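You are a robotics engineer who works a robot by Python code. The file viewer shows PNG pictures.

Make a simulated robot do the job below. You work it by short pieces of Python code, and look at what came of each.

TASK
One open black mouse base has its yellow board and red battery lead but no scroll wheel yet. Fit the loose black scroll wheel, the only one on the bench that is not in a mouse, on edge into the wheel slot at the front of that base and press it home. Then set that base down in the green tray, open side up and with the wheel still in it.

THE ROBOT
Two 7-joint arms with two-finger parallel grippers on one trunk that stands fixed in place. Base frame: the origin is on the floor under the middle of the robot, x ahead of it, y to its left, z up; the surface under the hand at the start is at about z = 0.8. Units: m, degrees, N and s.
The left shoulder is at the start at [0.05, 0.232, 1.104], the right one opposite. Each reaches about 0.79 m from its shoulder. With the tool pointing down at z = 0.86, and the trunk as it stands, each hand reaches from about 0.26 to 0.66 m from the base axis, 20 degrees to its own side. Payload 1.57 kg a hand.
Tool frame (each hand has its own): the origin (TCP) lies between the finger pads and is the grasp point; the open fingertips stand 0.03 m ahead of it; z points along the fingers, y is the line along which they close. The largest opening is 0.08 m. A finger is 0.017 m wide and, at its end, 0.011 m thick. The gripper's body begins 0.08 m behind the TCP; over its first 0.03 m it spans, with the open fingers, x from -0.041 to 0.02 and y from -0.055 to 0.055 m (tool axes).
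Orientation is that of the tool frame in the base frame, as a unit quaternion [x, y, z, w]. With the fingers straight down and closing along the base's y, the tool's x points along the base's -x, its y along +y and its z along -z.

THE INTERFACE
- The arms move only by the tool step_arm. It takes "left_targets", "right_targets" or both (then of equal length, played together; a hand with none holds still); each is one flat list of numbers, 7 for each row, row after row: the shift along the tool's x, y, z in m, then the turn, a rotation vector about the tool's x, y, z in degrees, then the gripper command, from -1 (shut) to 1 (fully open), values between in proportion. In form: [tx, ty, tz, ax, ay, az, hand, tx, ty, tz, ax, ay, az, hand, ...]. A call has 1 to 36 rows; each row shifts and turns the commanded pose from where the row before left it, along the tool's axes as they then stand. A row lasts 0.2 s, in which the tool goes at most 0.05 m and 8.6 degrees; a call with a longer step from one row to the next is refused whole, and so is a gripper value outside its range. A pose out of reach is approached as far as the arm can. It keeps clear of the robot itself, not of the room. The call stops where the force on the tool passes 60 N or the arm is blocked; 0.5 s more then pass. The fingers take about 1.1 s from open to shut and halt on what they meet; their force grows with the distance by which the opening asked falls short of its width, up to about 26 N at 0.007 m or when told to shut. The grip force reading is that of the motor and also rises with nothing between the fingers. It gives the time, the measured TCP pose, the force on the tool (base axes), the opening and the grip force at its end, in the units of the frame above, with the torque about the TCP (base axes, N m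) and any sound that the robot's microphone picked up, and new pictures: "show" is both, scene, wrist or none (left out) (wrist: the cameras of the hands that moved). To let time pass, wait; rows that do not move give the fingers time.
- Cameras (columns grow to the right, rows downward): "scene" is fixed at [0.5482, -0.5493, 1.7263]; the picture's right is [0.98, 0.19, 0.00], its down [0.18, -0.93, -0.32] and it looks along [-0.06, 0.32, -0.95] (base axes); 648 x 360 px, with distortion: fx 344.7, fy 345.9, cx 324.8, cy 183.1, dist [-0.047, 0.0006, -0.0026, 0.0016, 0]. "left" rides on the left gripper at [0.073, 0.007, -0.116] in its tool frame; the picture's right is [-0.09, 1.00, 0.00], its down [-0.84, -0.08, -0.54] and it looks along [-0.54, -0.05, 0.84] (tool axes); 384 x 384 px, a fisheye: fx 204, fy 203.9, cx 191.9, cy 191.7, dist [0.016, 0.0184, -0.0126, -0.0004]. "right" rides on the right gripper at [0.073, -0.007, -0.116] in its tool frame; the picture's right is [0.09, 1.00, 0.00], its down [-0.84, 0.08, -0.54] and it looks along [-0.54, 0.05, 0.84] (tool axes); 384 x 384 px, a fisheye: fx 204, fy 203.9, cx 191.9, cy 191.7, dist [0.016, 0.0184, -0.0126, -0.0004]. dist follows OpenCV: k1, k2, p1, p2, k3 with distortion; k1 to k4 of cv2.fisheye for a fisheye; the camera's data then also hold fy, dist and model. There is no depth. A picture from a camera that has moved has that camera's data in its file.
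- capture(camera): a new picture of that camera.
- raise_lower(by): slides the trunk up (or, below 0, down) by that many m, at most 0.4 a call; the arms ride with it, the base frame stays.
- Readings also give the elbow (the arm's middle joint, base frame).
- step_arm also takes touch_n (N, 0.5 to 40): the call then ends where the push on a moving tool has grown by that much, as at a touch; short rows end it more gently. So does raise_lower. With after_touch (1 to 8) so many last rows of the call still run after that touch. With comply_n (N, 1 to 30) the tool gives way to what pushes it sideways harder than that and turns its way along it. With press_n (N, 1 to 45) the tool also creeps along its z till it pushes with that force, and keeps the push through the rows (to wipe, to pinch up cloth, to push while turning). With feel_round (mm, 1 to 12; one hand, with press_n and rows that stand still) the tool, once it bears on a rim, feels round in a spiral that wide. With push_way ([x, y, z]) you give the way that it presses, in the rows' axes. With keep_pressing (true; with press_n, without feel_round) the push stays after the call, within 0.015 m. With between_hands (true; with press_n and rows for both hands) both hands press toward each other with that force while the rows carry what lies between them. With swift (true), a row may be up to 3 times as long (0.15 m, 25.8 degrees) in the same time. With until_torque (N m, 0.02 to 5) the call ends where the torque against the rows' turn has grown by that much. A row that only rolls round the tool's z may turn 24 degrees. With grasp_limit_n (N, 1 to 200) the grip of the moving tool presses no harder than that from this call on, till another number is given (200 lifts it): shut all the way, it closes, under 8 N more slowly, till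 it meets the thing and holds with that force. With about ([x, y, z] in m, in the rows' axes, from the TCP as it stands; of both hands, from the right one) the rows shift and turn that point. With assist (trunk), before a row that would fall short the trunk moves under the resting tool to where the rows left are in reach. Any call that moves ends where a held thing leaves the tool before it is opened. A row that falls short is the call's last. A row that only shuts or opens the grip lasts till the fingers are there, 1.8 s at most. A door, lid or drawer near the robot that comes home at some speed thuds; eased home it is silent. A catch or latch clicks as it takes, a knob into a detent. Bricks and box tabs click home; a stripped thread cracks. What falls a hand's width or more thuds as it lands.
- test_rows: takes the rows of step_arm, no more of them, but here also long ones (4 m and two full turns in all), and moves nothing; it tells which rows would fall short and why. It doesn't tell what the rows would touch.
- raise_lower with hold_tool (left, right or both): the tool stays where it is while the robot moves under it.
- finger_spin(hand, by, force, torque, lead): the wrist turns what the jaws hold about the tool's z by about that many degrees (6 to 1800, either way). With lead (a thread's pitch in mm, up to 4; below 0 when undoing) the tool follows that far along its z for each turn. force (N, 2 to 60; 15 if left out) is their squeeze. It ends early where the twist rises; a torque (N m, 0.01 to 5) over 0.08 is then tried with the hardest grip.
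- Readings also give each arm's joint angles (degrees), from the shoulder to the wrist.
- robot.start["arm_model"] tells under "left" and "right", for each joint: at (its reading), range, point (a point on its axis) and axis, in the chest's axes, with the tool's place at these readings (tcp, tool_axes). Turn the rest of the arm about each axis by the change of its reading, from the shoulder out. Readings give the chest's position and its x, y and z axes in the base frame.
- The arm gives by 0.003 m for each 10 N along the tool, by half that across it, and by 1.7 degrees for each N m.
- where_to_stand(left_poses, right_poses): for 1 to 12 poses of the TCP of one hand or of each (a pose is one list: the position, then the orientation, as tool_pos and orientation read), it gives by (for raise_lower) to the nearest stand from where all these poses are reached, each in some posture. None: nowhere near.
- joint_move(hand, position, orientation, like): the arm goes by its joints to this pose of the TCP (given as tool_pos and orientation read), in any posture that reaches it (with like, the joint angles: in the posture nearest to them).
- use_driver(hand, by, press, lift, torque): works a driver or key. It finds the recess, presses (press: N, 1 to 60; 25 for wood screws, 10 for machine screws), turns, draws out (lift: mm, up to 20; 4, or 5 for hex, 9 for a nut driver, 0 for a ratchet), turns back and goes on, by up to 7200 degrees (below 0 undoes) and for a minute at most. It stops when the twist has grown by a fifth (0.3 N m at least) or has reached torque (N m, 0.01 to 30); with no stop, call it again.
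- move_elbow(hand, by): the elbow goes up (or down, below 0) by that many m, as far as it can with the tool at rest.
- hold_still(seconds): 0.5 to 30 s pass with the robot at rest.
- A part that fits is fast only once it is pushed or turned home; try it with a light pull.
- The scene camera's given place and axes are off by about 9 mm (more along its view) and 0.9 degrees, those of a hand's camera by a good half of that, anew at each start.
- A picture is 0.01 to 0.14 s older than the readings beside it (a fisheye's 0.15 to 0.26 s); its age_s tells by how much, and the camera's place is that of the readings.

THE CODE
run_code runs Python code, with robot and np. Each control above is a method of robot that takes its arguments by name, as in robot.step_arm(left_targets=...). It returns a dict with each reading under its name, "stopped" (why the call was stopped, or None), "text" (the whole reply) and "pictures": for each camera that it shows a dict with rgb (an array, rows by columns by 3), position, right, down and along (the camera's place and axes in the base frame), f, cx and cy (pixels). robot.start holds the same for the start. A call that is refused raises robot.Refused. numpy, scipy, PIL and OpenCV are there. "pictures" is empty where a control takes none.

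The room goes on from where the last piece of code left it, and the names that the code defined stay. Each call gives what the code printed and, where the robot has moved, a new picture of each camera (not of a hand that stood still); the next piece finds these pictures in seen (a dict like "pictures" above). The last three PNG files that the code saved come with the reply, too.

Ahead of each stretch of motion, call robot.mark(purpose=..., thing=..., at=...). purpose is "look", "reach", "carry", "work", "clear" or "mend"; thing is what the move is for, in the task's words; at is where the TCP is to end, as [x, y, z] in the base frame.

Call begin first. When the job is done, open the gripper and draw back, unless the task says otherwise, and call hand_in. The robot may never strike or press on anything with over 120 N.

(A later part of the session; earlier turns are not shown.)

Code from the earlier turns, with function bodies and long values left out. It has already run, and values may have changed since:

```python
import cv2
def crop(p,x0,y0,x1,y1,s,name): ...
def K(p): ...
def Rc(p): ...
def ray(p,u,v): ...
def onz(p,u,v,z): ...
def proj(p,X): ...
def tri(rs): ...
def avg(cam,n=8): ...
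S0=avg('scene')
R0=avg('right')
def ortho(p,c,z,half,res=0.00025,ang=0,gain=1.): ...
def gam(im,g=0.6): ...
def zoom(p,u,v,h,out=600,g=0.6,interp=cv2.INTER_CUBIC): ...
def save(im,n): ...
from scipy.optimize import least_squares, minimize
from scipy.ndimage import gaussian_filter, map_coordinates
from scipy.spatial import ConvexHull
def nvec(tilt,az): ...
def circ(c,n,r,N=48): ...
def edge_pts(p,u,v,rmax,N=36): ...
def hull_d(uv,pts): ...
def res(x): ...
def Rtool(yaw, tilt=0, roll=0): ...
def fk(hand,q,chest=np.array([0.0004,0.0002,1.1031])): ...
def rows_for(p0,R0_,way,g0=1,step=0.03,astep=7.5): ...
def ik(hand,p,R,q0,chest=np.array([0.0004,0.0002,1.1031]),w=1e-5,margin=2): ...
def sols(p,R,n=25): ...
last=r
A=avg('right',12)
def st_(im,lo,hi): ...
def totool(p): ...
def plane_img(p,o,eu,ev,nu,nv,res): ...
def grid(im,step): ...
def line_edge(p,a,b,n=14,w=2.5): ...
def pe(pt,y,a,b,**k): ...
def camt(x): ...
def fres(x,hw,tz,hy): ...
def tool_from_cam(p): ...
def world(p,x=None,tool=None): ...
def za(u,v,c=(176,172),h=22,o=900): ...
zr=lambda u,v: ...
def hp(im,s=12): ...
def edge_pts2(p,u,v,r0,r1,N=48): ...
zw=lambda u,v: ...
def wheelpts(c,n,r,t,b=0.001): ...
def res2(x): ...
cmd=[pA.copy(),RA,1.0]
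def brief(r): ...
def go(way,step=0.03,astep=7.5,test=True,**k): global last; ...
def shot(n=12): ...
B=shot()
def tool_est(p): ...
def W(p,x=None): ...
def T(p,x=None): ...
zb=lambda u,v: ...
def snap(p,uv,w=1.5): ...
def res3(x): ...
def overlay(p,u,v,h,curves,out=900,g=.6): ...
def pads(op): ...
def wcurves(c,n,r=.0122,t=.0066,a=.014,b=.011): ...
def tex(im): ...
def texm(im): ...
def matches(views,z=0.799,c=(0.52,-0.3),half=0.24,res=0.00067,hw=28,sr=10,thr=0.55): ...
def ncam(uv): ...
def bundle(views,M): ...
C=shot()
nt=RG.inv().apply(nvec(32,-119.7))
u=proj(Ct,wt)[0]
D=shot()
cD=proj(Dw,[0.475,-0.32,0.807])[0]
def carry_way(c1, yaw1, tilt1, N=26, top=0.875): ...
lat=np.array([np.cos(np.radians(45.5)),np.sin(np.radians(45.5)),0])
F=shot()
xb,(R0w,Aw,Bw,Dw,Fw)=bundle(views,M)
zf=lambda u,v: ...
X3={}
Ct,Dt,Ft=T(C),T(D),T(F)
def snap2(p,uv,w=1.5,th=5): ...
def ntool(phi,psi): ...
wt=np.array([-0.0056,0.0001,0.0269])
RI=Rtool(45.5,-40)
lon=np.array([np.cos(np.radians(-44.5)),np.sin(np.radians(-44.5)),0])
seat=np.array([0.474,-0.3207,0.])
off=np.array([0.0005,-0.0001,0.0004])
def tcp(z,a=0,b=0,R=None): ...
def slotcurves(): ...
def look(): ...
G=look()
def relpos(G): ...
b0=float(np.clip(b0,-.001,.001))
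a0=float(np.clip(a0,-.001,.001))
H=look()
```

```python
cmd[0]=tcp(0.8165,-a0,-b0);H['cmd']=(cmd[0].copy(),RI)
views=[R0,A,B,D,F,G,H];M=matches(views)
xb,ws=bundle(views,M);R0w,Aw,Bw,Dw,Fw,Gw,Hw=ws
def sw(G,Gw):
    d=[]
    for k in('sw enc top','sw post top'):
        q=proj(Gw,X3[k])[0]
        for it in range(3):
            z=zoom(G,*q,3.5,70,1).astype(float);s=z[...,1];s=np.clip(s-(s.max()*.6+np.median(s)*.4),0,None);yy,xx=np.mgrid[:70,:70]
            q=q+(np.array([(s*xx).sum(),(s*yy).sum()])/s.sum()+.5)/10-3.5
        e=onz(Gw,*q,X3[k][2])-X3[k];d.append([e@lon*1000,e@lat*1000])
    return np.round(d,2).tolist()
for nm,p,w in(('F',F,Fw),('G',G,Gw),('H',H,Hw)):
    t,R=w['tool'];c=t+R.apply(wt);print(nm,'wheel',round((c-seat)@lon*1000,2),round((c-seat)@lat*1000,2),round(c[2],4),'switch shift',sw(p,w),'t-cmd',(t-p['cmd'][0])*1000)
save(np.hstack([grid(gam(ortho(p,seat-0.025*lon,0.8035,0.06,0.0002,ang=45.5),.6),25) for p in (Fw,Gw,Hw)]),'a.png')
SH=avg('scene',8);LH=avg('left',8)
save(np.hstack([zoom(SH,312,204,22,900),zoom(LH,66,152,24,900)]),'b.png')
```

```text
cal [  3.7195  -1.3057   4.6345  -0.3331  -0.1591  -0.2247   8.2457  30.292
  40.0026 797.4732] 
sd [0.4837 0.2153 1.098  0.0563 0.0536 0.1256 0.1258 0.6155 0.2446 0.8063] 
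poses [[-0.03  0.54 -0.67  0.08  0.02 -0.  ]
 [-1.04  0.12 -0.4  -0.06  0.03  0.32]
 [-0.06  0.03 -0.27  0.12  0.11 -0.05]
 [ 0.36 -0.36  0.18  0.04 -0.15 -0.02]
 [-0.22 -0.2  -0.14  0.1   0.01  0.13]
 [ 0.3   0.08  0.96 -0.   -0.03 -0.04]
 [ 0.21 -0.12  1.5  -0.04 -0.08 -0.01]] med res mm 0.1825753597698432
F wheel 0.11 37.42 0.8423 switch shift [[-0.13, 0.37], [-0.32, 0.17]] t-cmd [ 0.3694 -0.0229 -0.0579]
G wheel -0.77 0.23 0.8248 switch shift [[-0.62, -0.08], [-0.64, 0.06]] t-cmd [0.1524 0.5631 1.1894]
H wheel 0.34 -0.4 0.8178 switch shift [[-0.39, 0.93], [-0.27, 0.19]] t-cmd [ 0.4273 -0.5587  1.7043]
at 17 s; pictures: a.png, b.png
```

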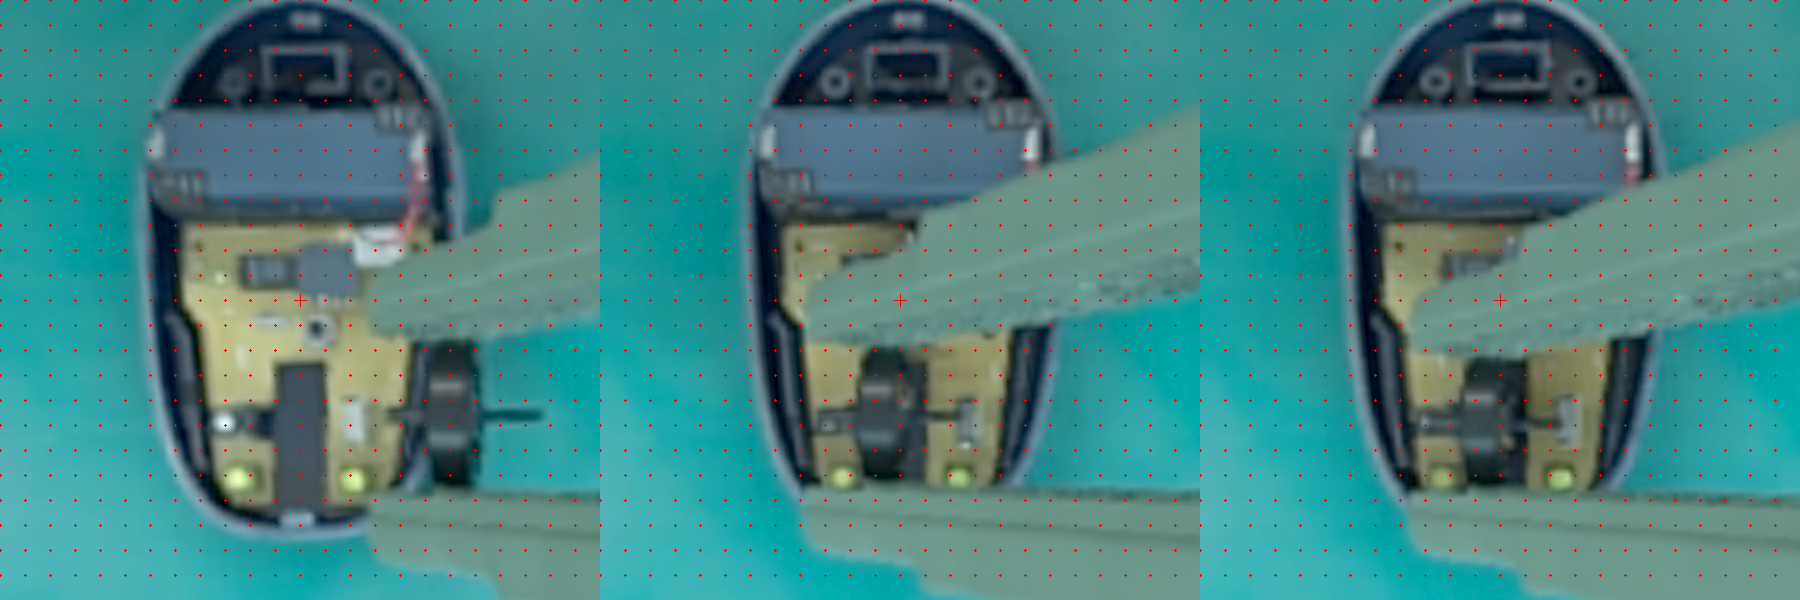

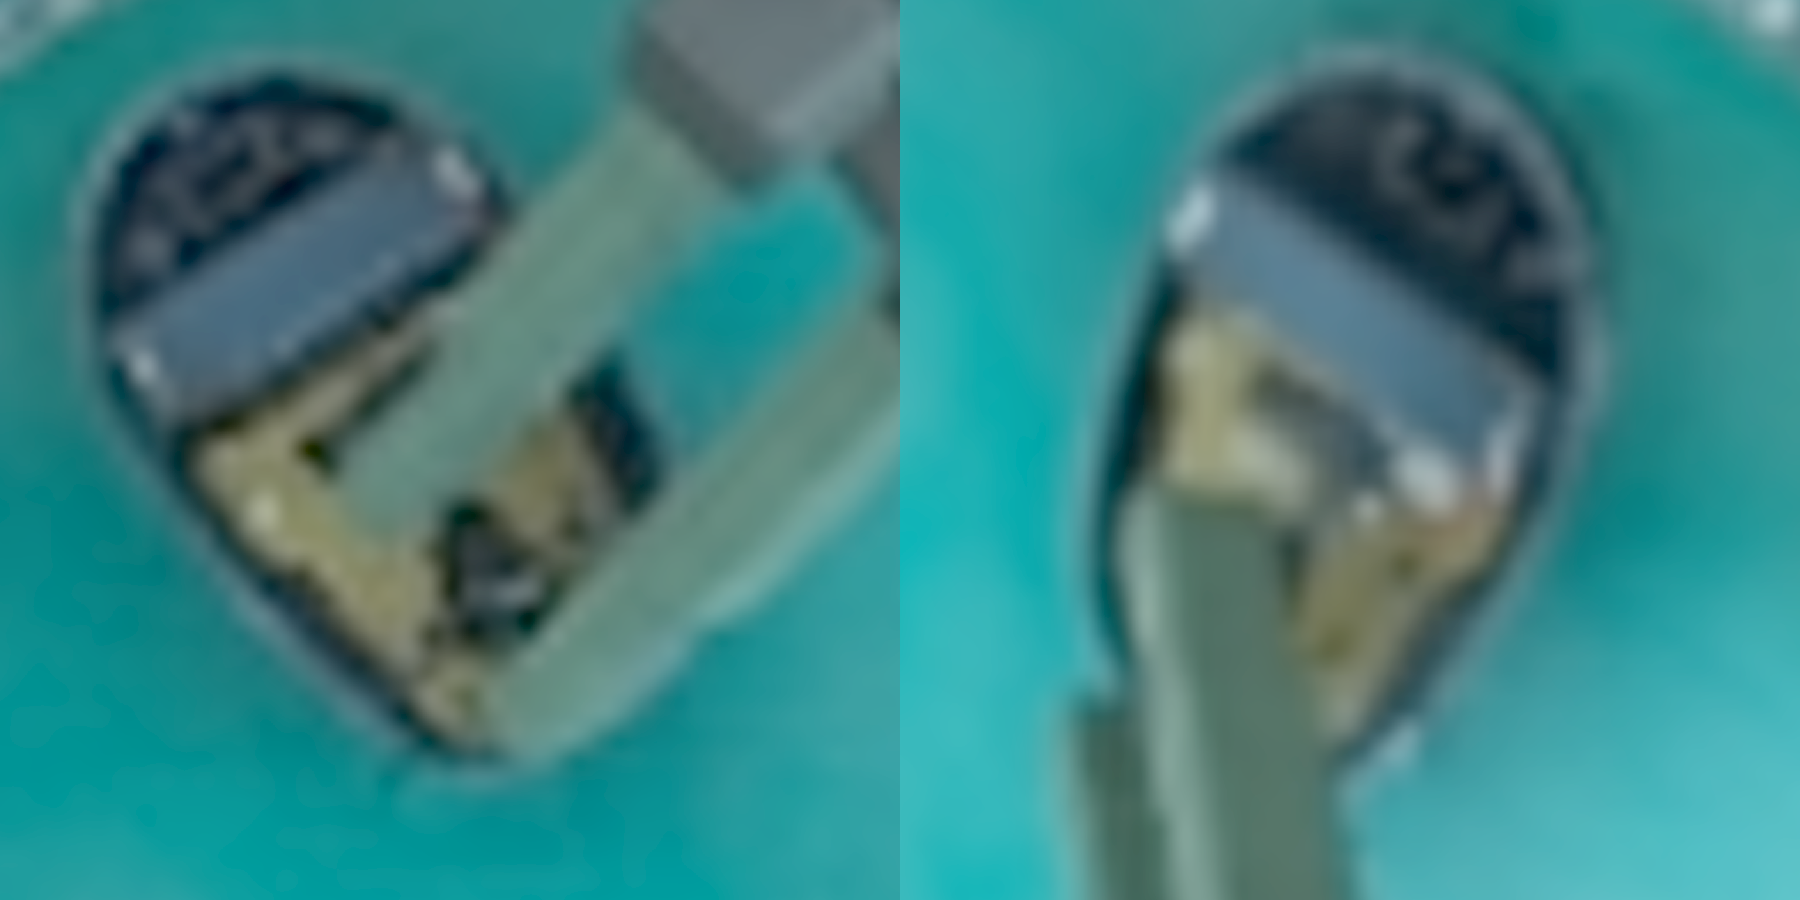

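```python
xc=xb[:9].copy()
p1=cmd[0]+0.0006*lat-0.0006*lon+[0,0,-0.0003];p2=p1+[0,0,-0.0012]
r=go([(p1,RI,-1,1),(p2,RI,-1,2),(p2,RI,-1,3)])
def state(P):
    global ws
    vs=[A,D,F,G,P];M=matches(vs)
    import io,contextlib
    with contextlib.redirect_stdout(io.StringIO()): x,ws=bundle(vs,M)
    w=ws[-1];t,R=w['tool'];c=t+R.apply(wt)
    print('wheel lon,lat',round((c-seat)@lon*1000,2),round((c-seat)@lat*1000,2),'height over bench',round(c[2]*1000-x[9],2),'switch shift',sw(P,w),'ref',sw(G,ws[-2]))
state(H);I1=shot();state(I1)
def diff(a,b,h=32):
    za_,zb_=zoom(a,*u,h,600,.6,cv2.INTER_LANCZOS4),zoom(b,*u,h,600,.6,cv2.INTER_LANCZOS4)
    save(np.hstack([za_,zb_,st_(zb_.astype(float)-za_,-40,40)]),'a.png')
diff(H,I1,24)
```

```text
stopped: None | pos [ 0.4821 -0.3109  0.8408] d_cmd(mm) [-0.6375 -0.2646  1.9938] rot err [0.09 0.29 0.16]
clock: 18.3
right_contact_force: [-1.2, -0.2, 2.1]
right_mean force: [-0.56, -0.61, 2.78]
right_wrist_torque: [-0.03, -0.01, 0.0]
right_opening: 0.024
right_finger_force: 16.3
right_joint angles: [90.2, 21.2, -117.3, 52.0, -84.2, 107.4, 162.1]
right_elbow: [0.3294, -0.3217, 1.1004]
right joints allow a turn about the tool's z of: [10.0, -330.0]
chest position: [-0.0004, 0.0003, 1.1062]
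wheel lon,lat 0.22 -0.35 height over bench 19.57 switch shift [[-0.52, 1.24], [-0.47, 0.52]] ref [[-0.77, 0.25], [-0.84, 0.4]]
cam-derived d_cmd [ 0.4855 -0.8123  2.259 ] [0.05 0.26 0.14]
wheel lon,lat -0.44 0.21 height over bench 19.5 switch shift [[-0.73, 0.29], [-1.66, -2.33]] ref [[-0.84, 0.23], [-0.91, 0.38]]
at 18 s; pictures: scene, a.png
```

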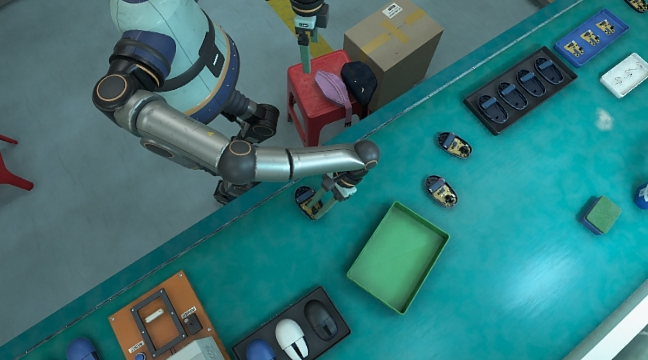

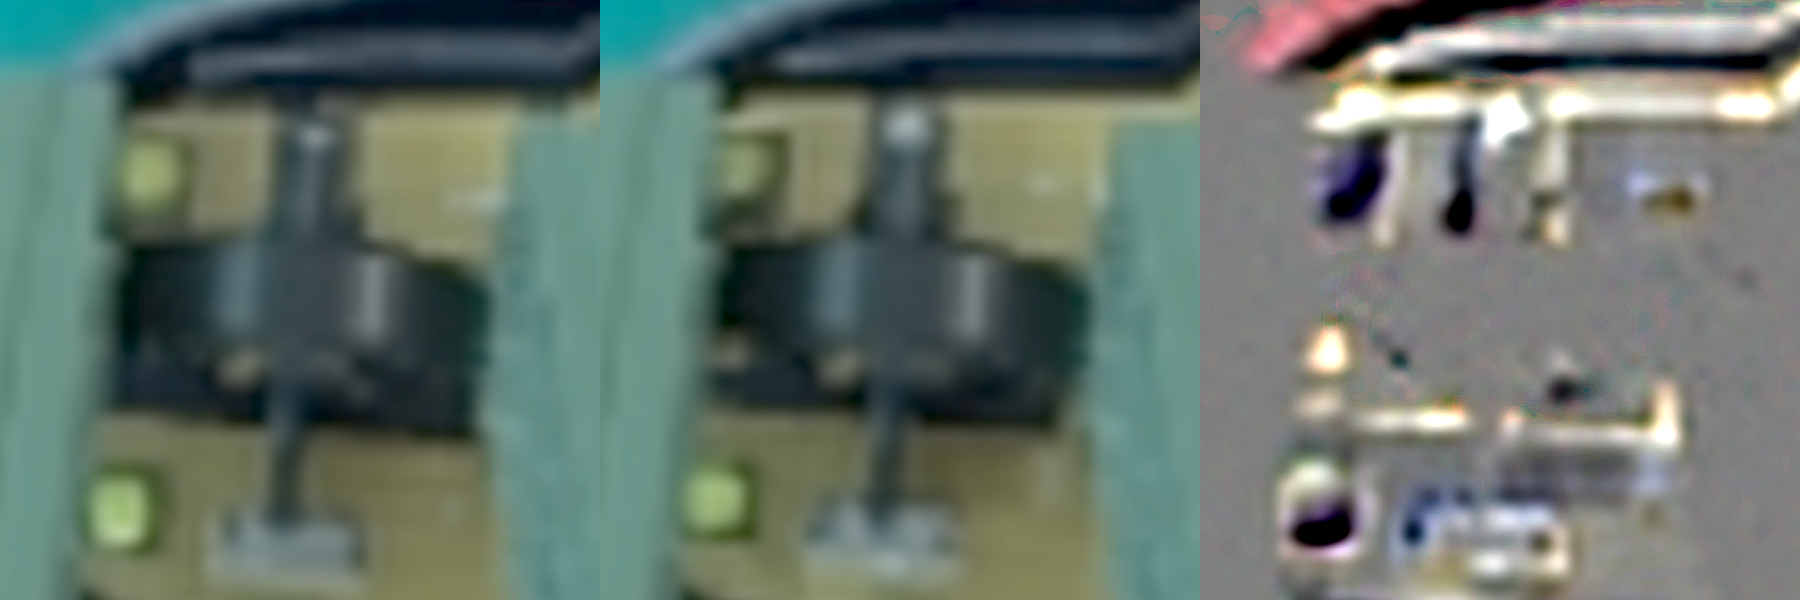

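```python
def ft(n=8):
    global last
    Fs=[];Ts=[]
    for i in range(n):
        r=robot.step_arm(right_targets=[0,0,0,0,0,0,cmd[2]]);Fs.append(r['right_contact_force']);Ts.append(r['right_wrist_torque'])
    last=r;Fm,Tm=np.mean(Fs,0),np.mean(Ts,0);rc=cmd[1].apply(wt);Tc=Tm-np.cross(rc,Fm)
    print('clock',r['clock'],'F lon,lat,z',Fm@lon,Fm@lat,Fm[2],'T',Tm,'sd',np.std(Ts,0),np.std(Fs,0),'contact lat mm',Tc@lon/Fm[2]*1000,'lon mm',-Tc@lat/Fm[2]*1000)
ft(8)
I2=shot(24)
save(np.hstack([st_(zoom(p,190,199,11,600,1,cv2.INTER_LANCZOS4),0,130) for p in(G,H,I2)]),'a.png')
```

```text
clock 20.7 F lon,lat,z -0.14897494706868084 -0.8649387060051618 2.3625000000000003 T [-0.0038  0.0138  0.0025] sd [0.0132 0.0122 0.0217] [0.4567 0.4136 0.3238] contact lat mm 16.651801540799227 lon mm -1.412239431609608
cam-derived d_cmd [ 0.4934 -0.7648  2.255 ] [0.07 0.25 0.13]
at 21 s; pictures: scene, a.png
```

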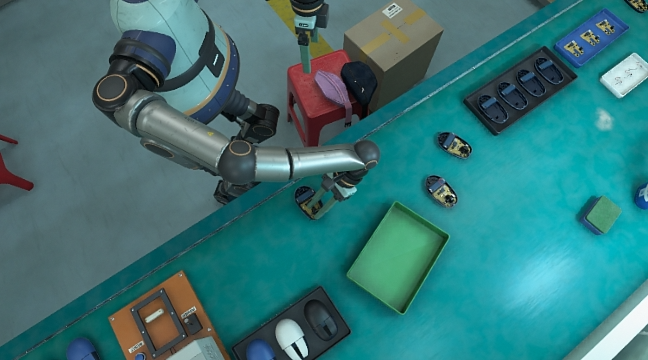

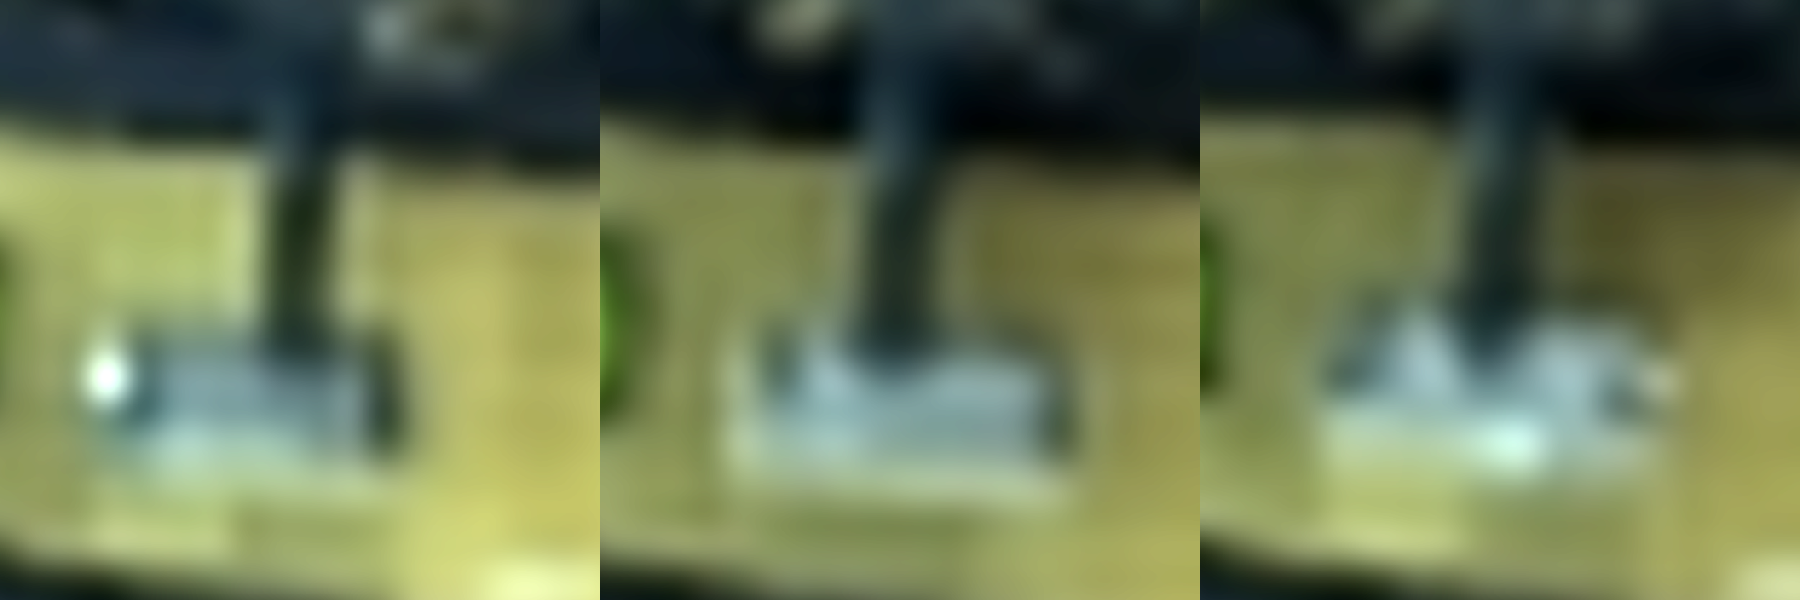

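```python
def ml(X): return np.array([(X-seat)@lon,(X-seat)@lat,X[2]-0.7975])*1000
X,e=tri([ray(Aw,*za(398,693)),ray(Fw,*zf(542,342)),ray(Dw,*za(1318-900,513,cD,20))]);print('white button',ml(X),e)
SH=avg('scene',40);LH=avg('left',40)
def rect(p,c,z,ang,half=0.03): return gam(ortho(p,c,z,half,0.0001,ang),.7)
print(onz(SH,449,199,0.812),onz(SH,464,150,0.812),onz(S0,315,212,0.805))
save(np.hstack([zoom(SH,448,198.5,11,600,.7,cv2.INTER_LANCZOS4),zoom(SH,463.5,149.5,11,600,.7,cv2.INTER_LANCZOS4),zoom(S0,314,211,11,600,.7,cv2.INTER_LANCZOS4)]),'a.png')
gr=lambda im: np.repeat((im@np.array([.299,.587,.114])).astype(np.uint8)[...,None],3,2)
save(gr(np.hstack([zoom(SH,448,198.5,11,600,.7,cv2.INTER_NEAREST),zoom(SH,463.5,149.5,11,600,.7,cv2.INTER_NEAREST),zoom(S0,314,211,11,600,.7,cv2.INTER_NEAREST)])),'b.png')
pp=seat-0.009*lat+[0,0,0.808]
save(np.hstack([st_(zoom(p,*proj(p,pp)[0],11,600,.8,cv2.INTER_LANCZOS4),0,150) for p in(Aw,Fw,Dw)]),'c.png')
```

```text
white button [ -0.276  -16.0909   4.6007] [0.0006, 0.0005, 0.0002]
[ 0.8362 -0.2242  0.812 ] [ 0.8684 -0.0674  0.812 ] [ 0.4782 -0.3283  0.805 ]
at 21 s; pictures: a.png, b.png, c.png
```

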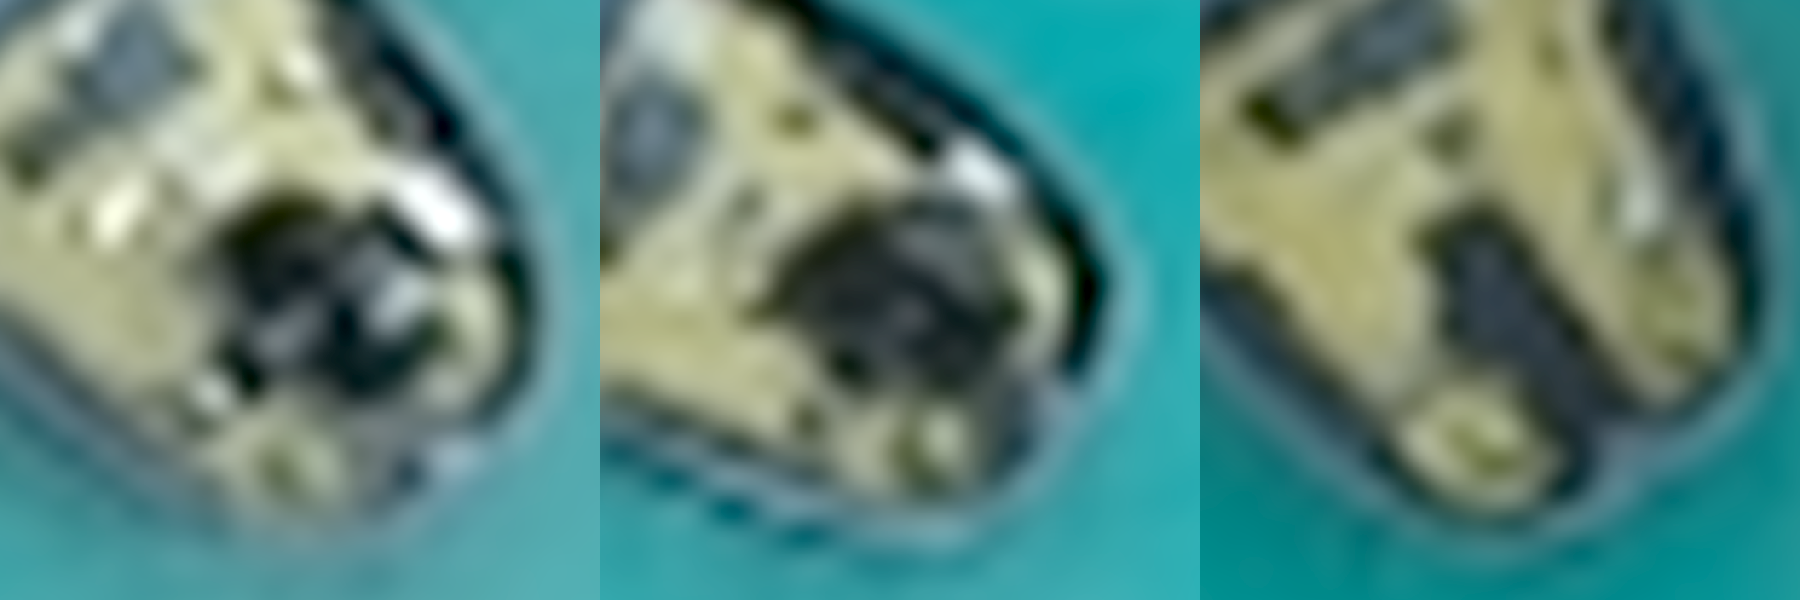

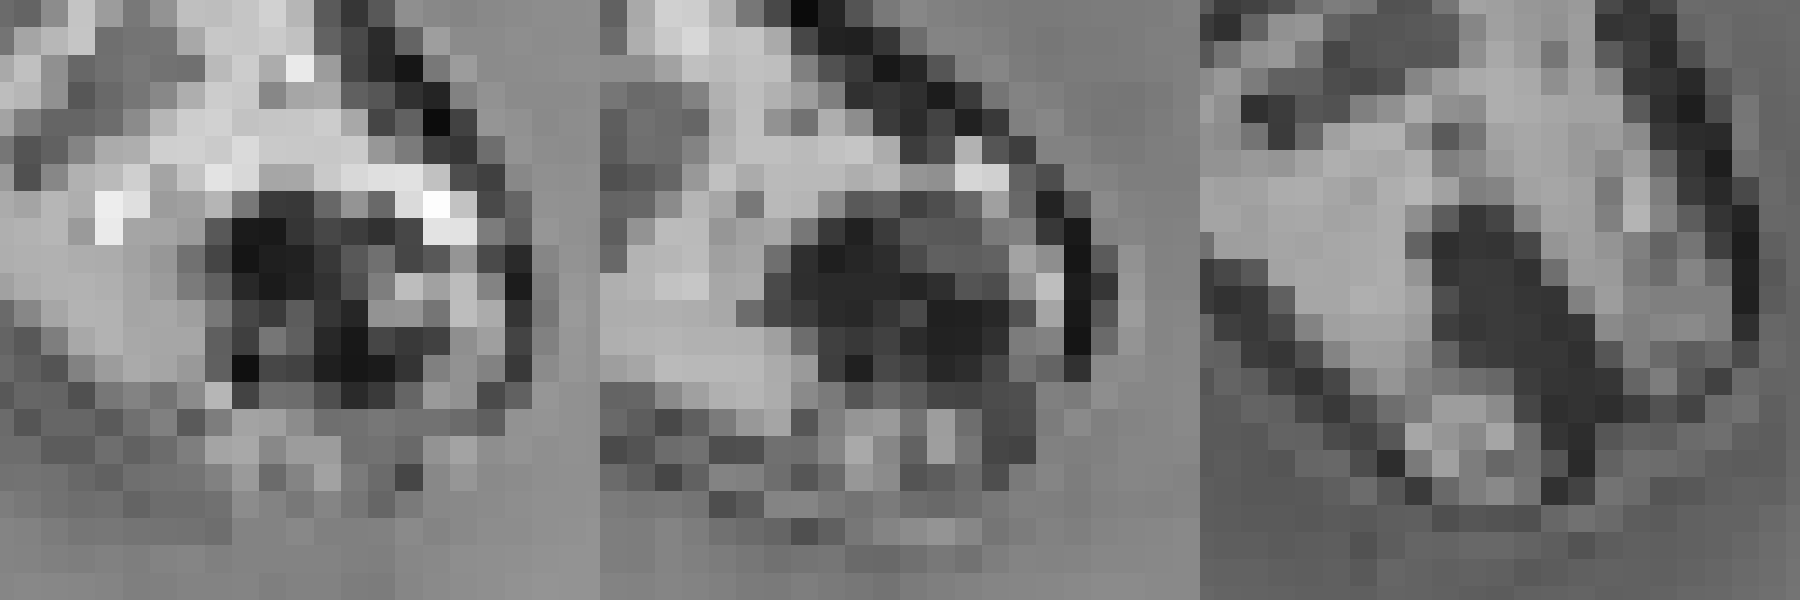

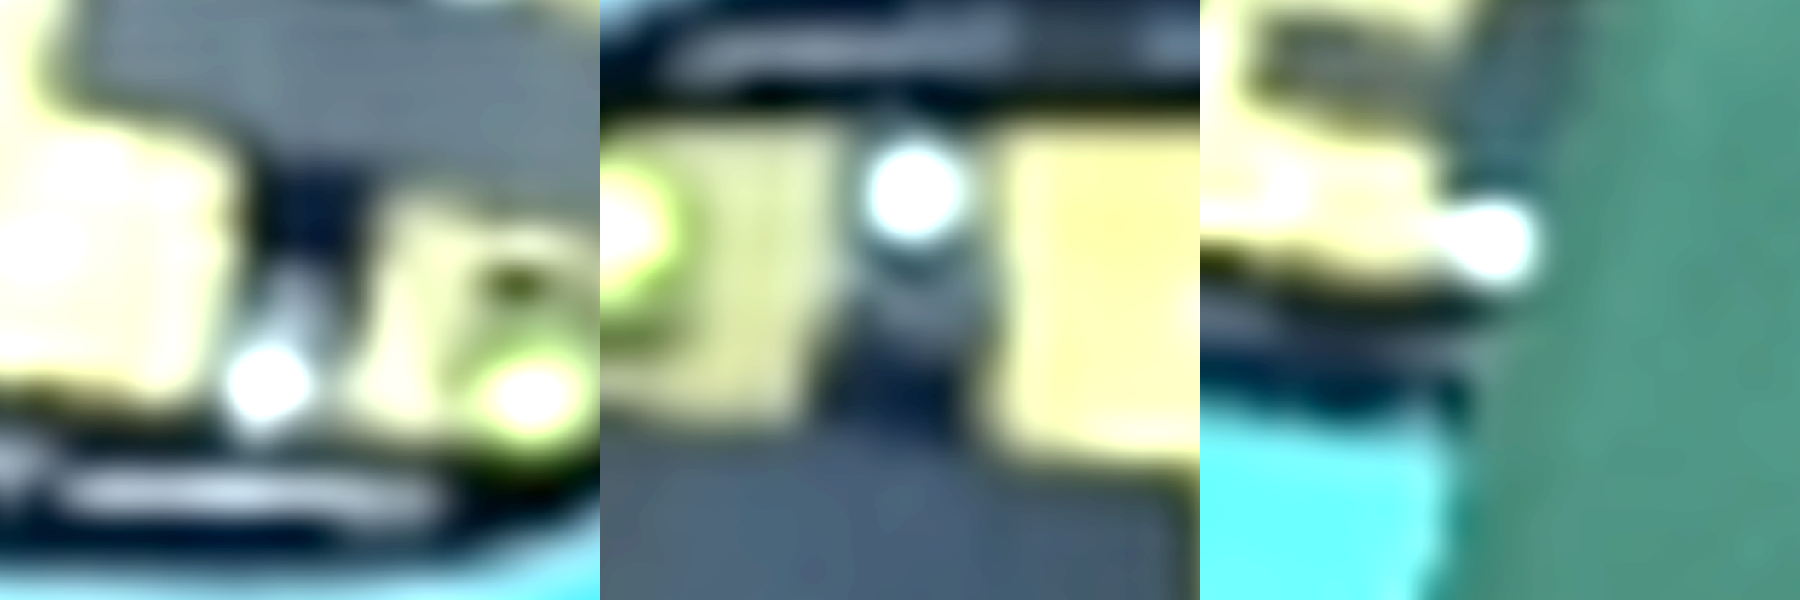

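```python
p1=cmd[0]-0.0019*lat+[0,0,0.0003];p2=p1+[0,0,-0.0012]
r=go([(p1,RI,-1,3),(p2,RI,-1,2),(p2,RI,-1,3)])
J=shot();state(J);diff(I2,J,24)
```

```text
stopped: None | pos [ 0.4819 -0.3109  0.8408] d_cmd(mm) [0.4942 1.0906 2.8938] rot err [-0.04 -0.04  0.12]
clock: 22.4
right_contact_force: [1.6, 2.0, 3.7]
right_mean force: [1.78, 2.21, 4.53]
right_wrist_torque: [0.09, -0.07, -0.01]
right_opening: 0.024
right_finger_force: 16.7
right_joint angles: [90.4, 21.5, -117.3, 52.6, -84.3, 107.2, 162.6]
right_elbow: [0.3316, -0.3261, 1.0984]
right joints allow a turn about the tool's z of: [10.0, -330.0]
chest position: [-0.0004, 0.0005, 1.1063]
cam-derived d_cmd [3.0833 0.6668 2.8144] [-0.11 -0.28  0.09]
wheel lon,lat -0.34 0.05 height over bench 19.61 switch shift [[-0.67, 0.18], [-0.72, 0.69]] ref [[-0.74, 0.18], [-0.81, 0.33]]
at 22 s; pictures: scene, a.png
```

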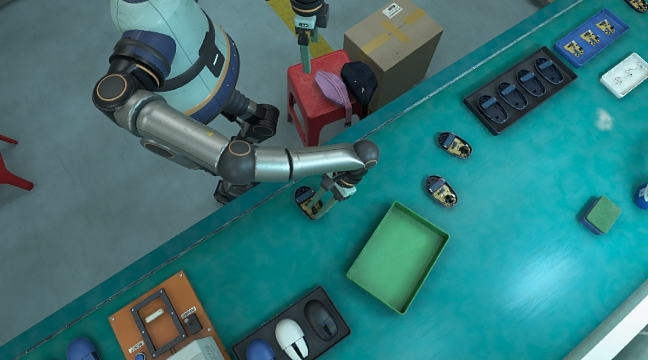

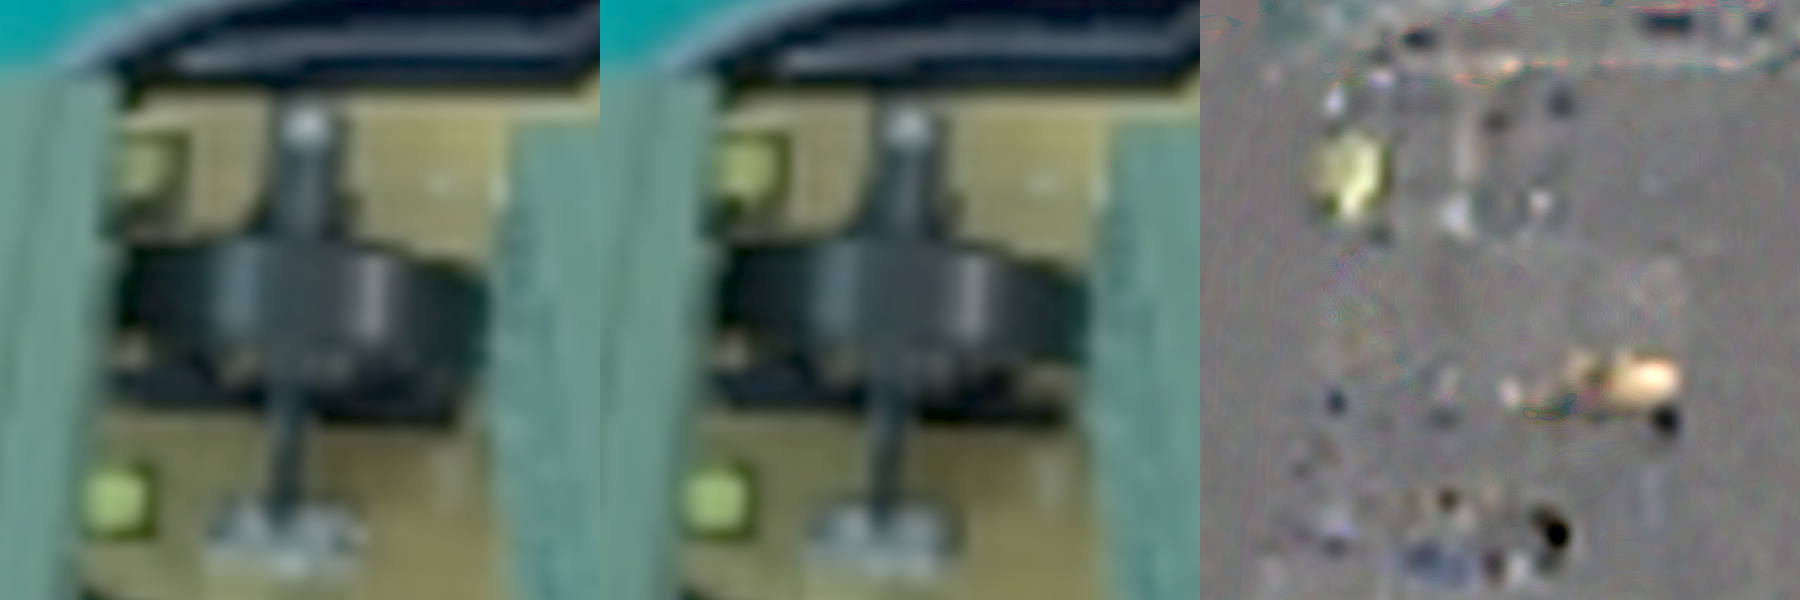

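```python
pz=cmd[0].copy()
p1=pz+[0,0,0.0033]
r=go([(p1,RI,-1,1),(p1,RI,-1,1),(pz+[0,0,0.0003],RI,-1,4),(pz+[0,0,0.0003],RI,-1,3)])
J2=shot();state(J2);diff(J,J2,24)
```

```text
stopped: None | pos [ 0.4813 -0.3132  0.8394] d_cmd(mm) [-0.1058 -1.2094  1.1938] rot err [-0.18  0.02  0.14]
clock: 24.3
right_contact_force: [0.5, 0.6, -0.4]
right_mean force: [0.18, 0.1, 0.05]
right_wrist_torque: [0.0, -0.01, 0.02]
right_opening: 0.024
right_finger_force: 16.3
right_joint angles: [90.3, 21.8, -117.4, 53.2, -84.4, 107.0, 162.9]
right_elbow: [0.3327, -0.3239, 1.0965]
right joints allow a turn about the tool's z of: [10.0, -330.0]
chest position: [-0.0002, 0.0002, 1.1062]
cam-derived d_cmd [ 0.1806 -1.2105 -0.0957] [-0.28 -0.07  0.04]
wheel lon,lat -0.43 -2.07 height over bench 17.53 switch shift [[-0.26, 0.69], [3.43, -0.53]] ref [[-0.62, 0.3], [-0.7, 0.47]]
at 24 s; pictures: scene, a.png
```

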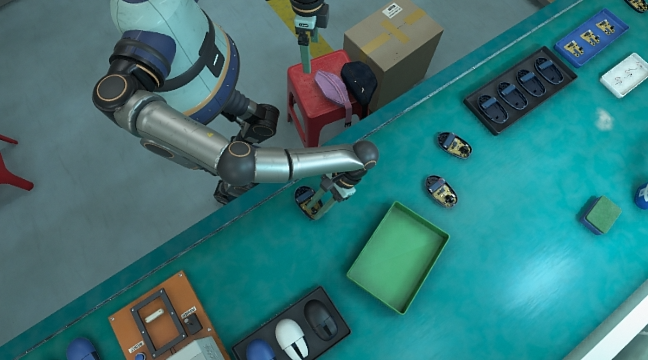

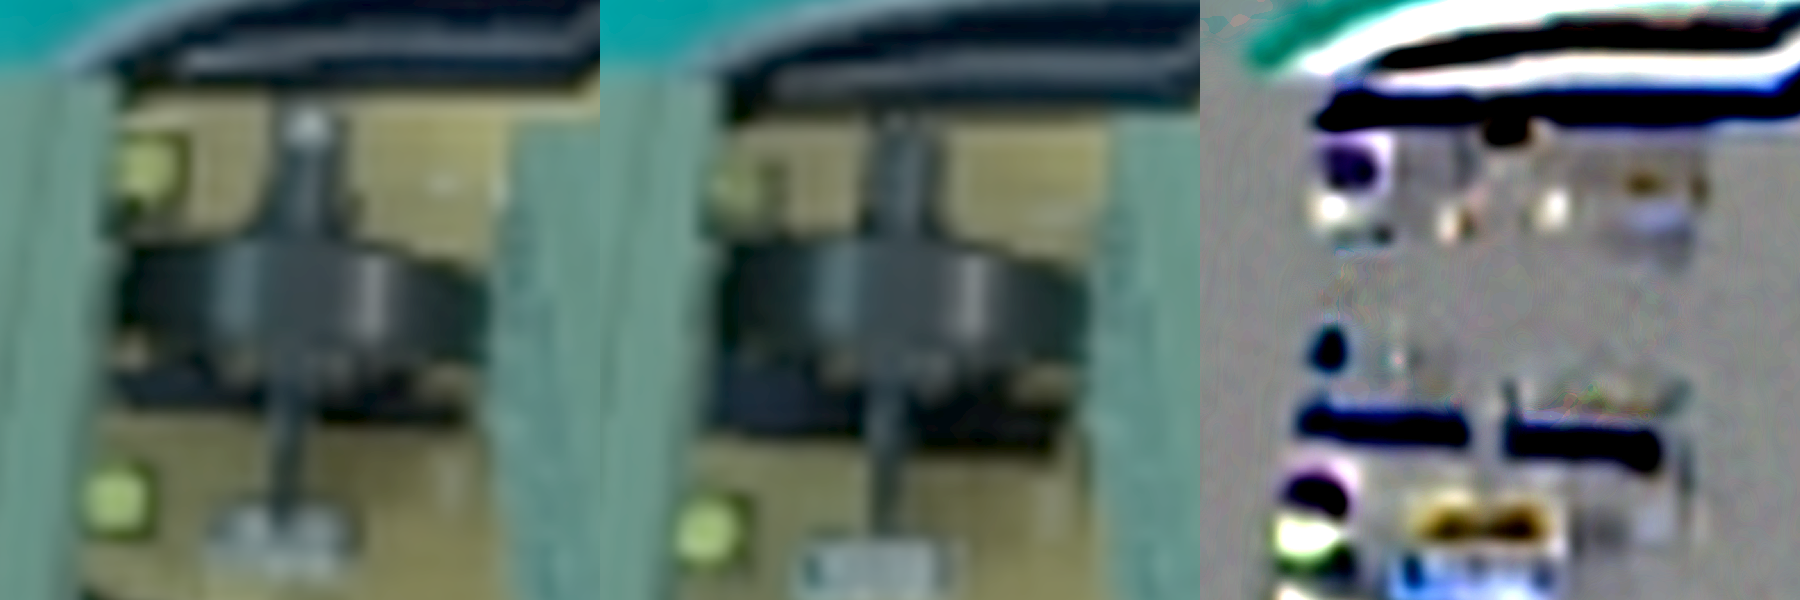

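```python
import re
def down(d,n,touch,side=np.zeros(3)):
    ps=cmd[0].copy();pe_=ps+side+[0,0,-d]
    r=go([(pe_,cmd[1],cmd[2],n)],touch_n=touch)
    if r['stopped']:
        k=int(re.search(r'row (\d+)',r['stopped']).group(1));cmd[0]=ps+(pe_-ps)*max(k-2,0)/n
    return r
pJ2=cmd[0].copy();zJ2=last['right_tool_pos'][2]
r=down(0.005,8,3,0.0005*lat)
K1=shot();state(K1);diff(J2,K1,24);print(zJ2-r['right_tool_pos'][2],pJ2-cmd[0])
```

```text
stopped: stopped in row 6 (right hand): the force on the tool changed by as much as was asked; the commanded pose now lies on the row's line, as far along as the tool got | pos [ 0.4803 -0.313   0.839 ] d_cmd(mm) [-1.4563 -1.3661  5.7938] rot err [-0.18  0.02  0.14]
clock: 25.9
right_contact_force: [-1.2, 0.0, 0.7]
right_wrist_torque: [-0.07, 0.01, 0.01]
right_opening: 0.024
right_finger_force: 16.7
right_joint angles: [90.2, 21.7, -117.4, 53.0, -84.5, 107.0, 162.9]
right_elbow: [0.3288, -0.3255, 1.0979]
right joints allow a turn about the tool's z of: [10.0, -330.0]
chest position: [-0.0003, 0.0002, 1.1062]
stopped in row 6 (right hand): the force on the tool changed by as much as was asked; the commanded pose now lies on the row's line, as far along as the tool got
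cam-derived d_cmd [-0.5989 -0.6348  1.9079] [-0.3  -0.07  0.08]
wheel lon,lat -0.63 -2.03 height over bench 16.93 switch shift [[-0.63, 0.58], [3.22, 1.21]] ref [[-0.83, 0.19], [-0.9, 0.34]]
0.00040000000000006697 [-0.0002 -0.0002  0.0025]
at 26 s; pictures: scene, a.png
```

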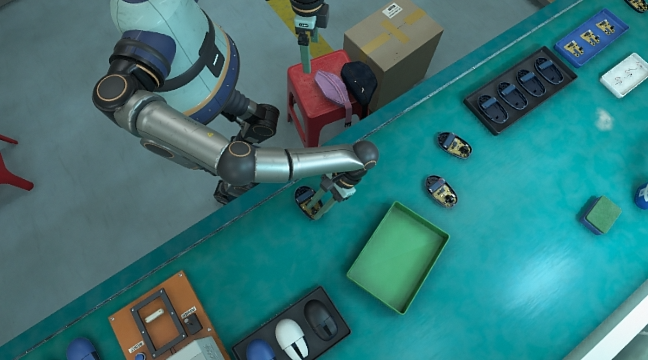

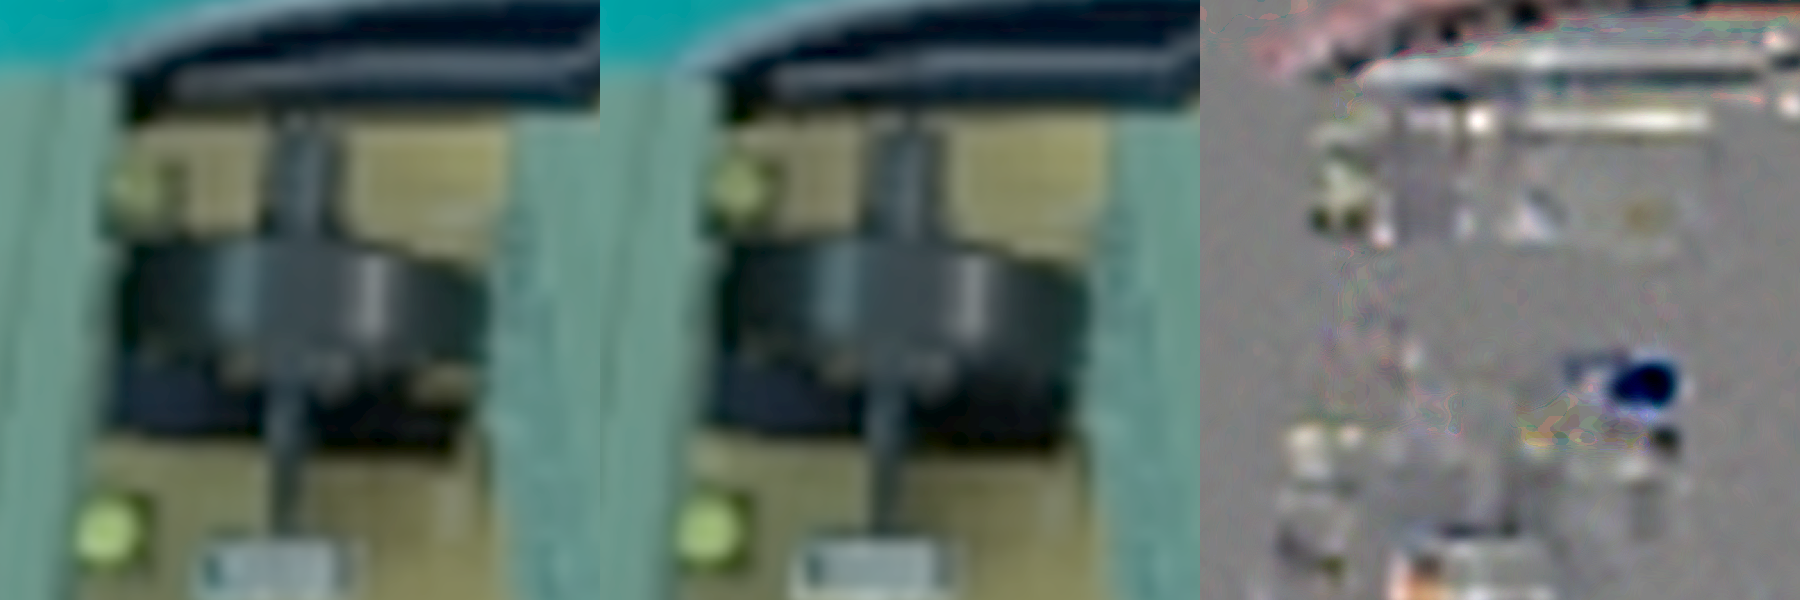

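```python
cmd[0]=pJ2+[0,0,-0.001]+0.0001*lat
p1=cmd[0]+0.0007*lat+[0,0,0.0007];p2=p1+[0,0,-0.003]
r=go([(p1,RI,-1,2),(p2,RI,-1,4),(p2,RI,-1,2)])
ft(6)
K2=shot();state(K2);diff(K1,K2,24)
```

```text
stopped: None | pos [ 0.4805 -0.3111  0.8382] d_cmd(mm) [-1.4665  0.32    3.2938] rot err [-0.45 -0.1   0.01]
clock: 27.6
right_contact_force: [-0.5, -2.7, 4.0]
right_mean force: [-0.07, -2.22, 4.36]
right_wrist_torque: [-0.12, -0.01, -0.01]
right_opening: 0.024
right_finger_force: 16.7
right_joint angles: [90.0, 21.3, -117.5, 52.5, -84.6, 107.0, 162.9]
right_elbow: [0.3308, -0.3209, 1.0973]
right joints allow a turn about the tool's z of: [10.0, -330.0]
chest position: [-0.0005, 0.0002, 1.1063]
clock 29.4 F lon,lat,z 1.0982968671506719 -1.0938563751173174 4.05 T [-0.1433 -0.0283 -0.01  ] sd [0.0125 0.0069 0.0183] [0.3976 0.6292 0.15  ] contact lat mm -0.8001845660090755 lon mm 23.331314464101762
cam-derived d_cmd [ 0.1269 -0.4803  3.3244] [-0.48 -0.11  0.12]
wheel lon,lat -0.6 -0.86 height over bench 16.38 switch shift [[-0.5, 1.98], [3.35, -0.77]] ref [[-0.89, 0.19], [-0.97, 0.33]]
at 29 s; pictures: scene, a.png
```

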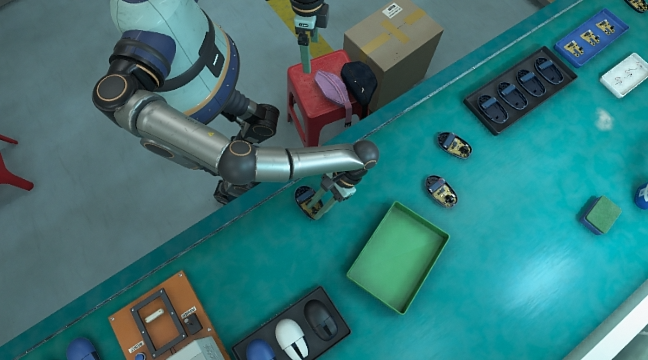

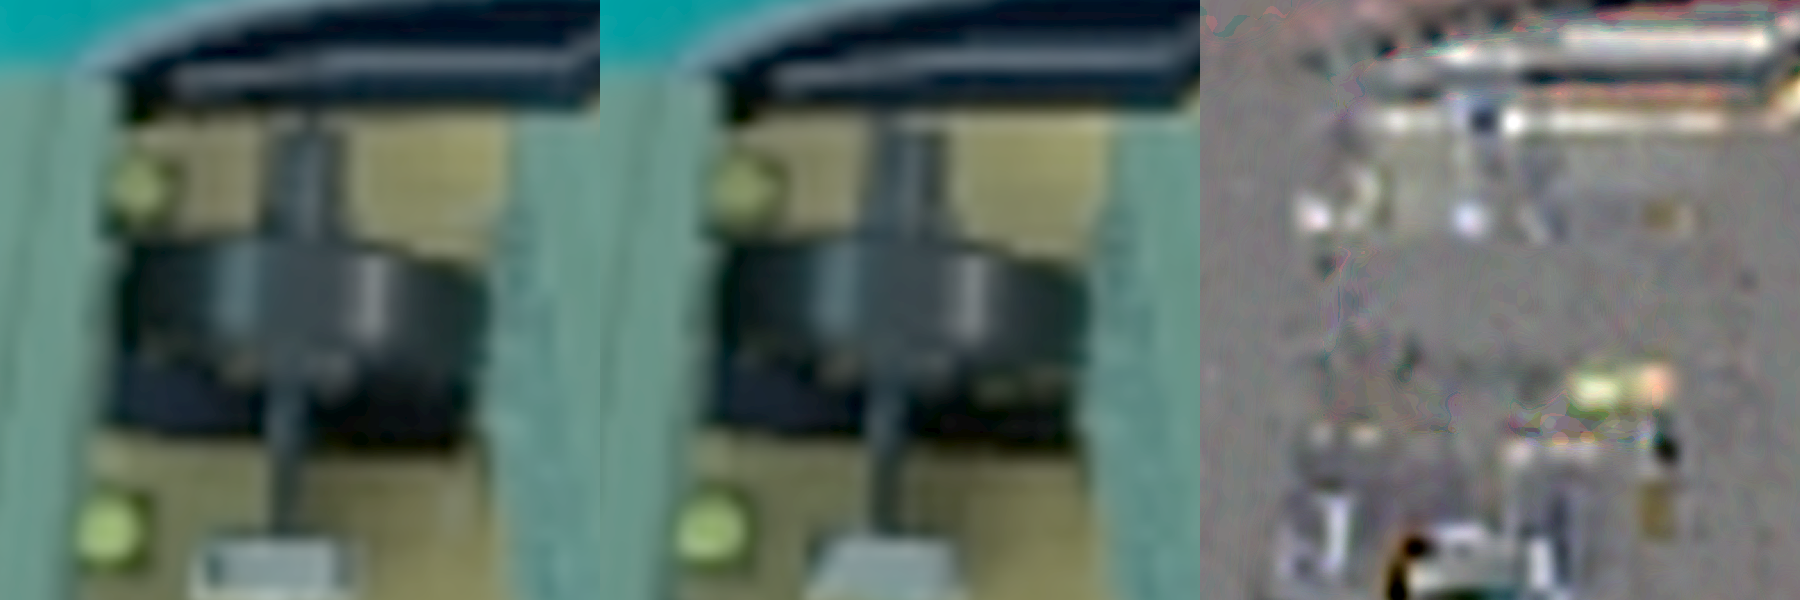

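```python
def basepose(Pw,refw,x0=(0,0,0)):
    # align the board (z=0.8035) and the rear floor between the reference view and this one
    pts=[]
    for b in np.arange(-9,9,.5):
        for a in list(np.arange(-21,-16.5,.5))+list(np.arange(19,25,.5)): pts.append((b,a,5.8))
    for b in np.arange(-80,-66,.5):
        for a in np.arange(-18,18,.5): pts.append((b,a,7))
    for b in np.arange(-42,-30,.5):
        for a in np.arange(-26,-12,.5): pts.append((b,a,5.8))
    pts=np.array(pts)/1000
    def X(x):
        c,s=np.cos(np.radians(x[2])),np.sin(np.radians(x[2]))
        return seat+np.outer(c*pts[:,0]-s*pts[:,1]+x[0]/1000,lon)+np.outer(s*pts[:,0]+c*pts[:,1]+x[1]/1000,lat)+np.outer(pts[:,2]+0.7975,[0,0,1])
    def im(p): 
        g=np.log(gaussian_filter(p['rgb'].astype(float)@[.299,.587,.114],.7)+15);return g-gaussian_filter(g,3)
    ia,ib=im(refw),im(Pw);smp=lambda I,p,X_: map_coordinates(I,proj(p,X_).T[::-1],order=1)
    ref=smp(ia,refw,X((0,0,0)))
    r=least_squares(lambda x:smp(ib,Pw,X(x))-ref,np.array(x0,float)+.01,loss='soft_l1',f_scale=.1);return r.x
for nm,p in(('J',J),('J2',J2),('K1',K1),('K2',K2)):
    state(p);print(nm,'base lon,lat,deg',basepose(ws[-1],ws[-2]))
save(np.hstack([grid(gam(ortho(p,seat-0.025*lon,0.8035,0.06,0.00015,ang=45.5),.6),33) for p in (ws[-2],ws[-1])]),'a.png')
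# rim of the base from side views
pf=seat+0.015*lon+[0,0,0.803]
save(np.hstack([zoom(p,*proj(p,c_)[0],h,900,.6,cv2.INTER_LANCZOS4) for p,c_,h in((Dw,seat-0.04*lon+[0,0,0.805],42),(Bw,seat-0.04*lon+[0,0,0.805],42))]),'b.png')
```

```text
wheel lon,lat -0.34 0.05 height over bench 19.61 switch shift [[-0.67, 0.18], [-0.72, 0.69]] ref [[-0.74, 0.18], [-0.81, 0.33]]
J base lon,lat,deg [-0.0104  0.0527 -0.0012]
wheel lon,lat -0.43 -2.07 height over bench 17.53 switch shift [[-0.26, 0.69], [3.43, -0.53]] ref [[-0.62, 0.3], [-0.7, 0.47]]
J2 base lon,lat,deg [-0.0062  0.0378 -0.0638]
wheel lon,lat -0.63 -2.03 height over bench 16.93 switch shift [[-0.63, 0.58], [3.22, 1.21]] ref [[-0.83, 0.19], [-0.9, 0.34]]
K1 base lon,lat,deg [-0.0086  0.1277 -0.0132]
wheel lon,lat -0.6 -0.86 height over bench 16.38 switch shift [[-0.5, 1.98], [3.35, -0.77]] ref [[-0.89, 0.19], [-0.97, 0.33]]
K2 base lon,lat,deg [-0.1568  1.1454  0.7835]
at 29 s; pictures: a.png, b.png
```

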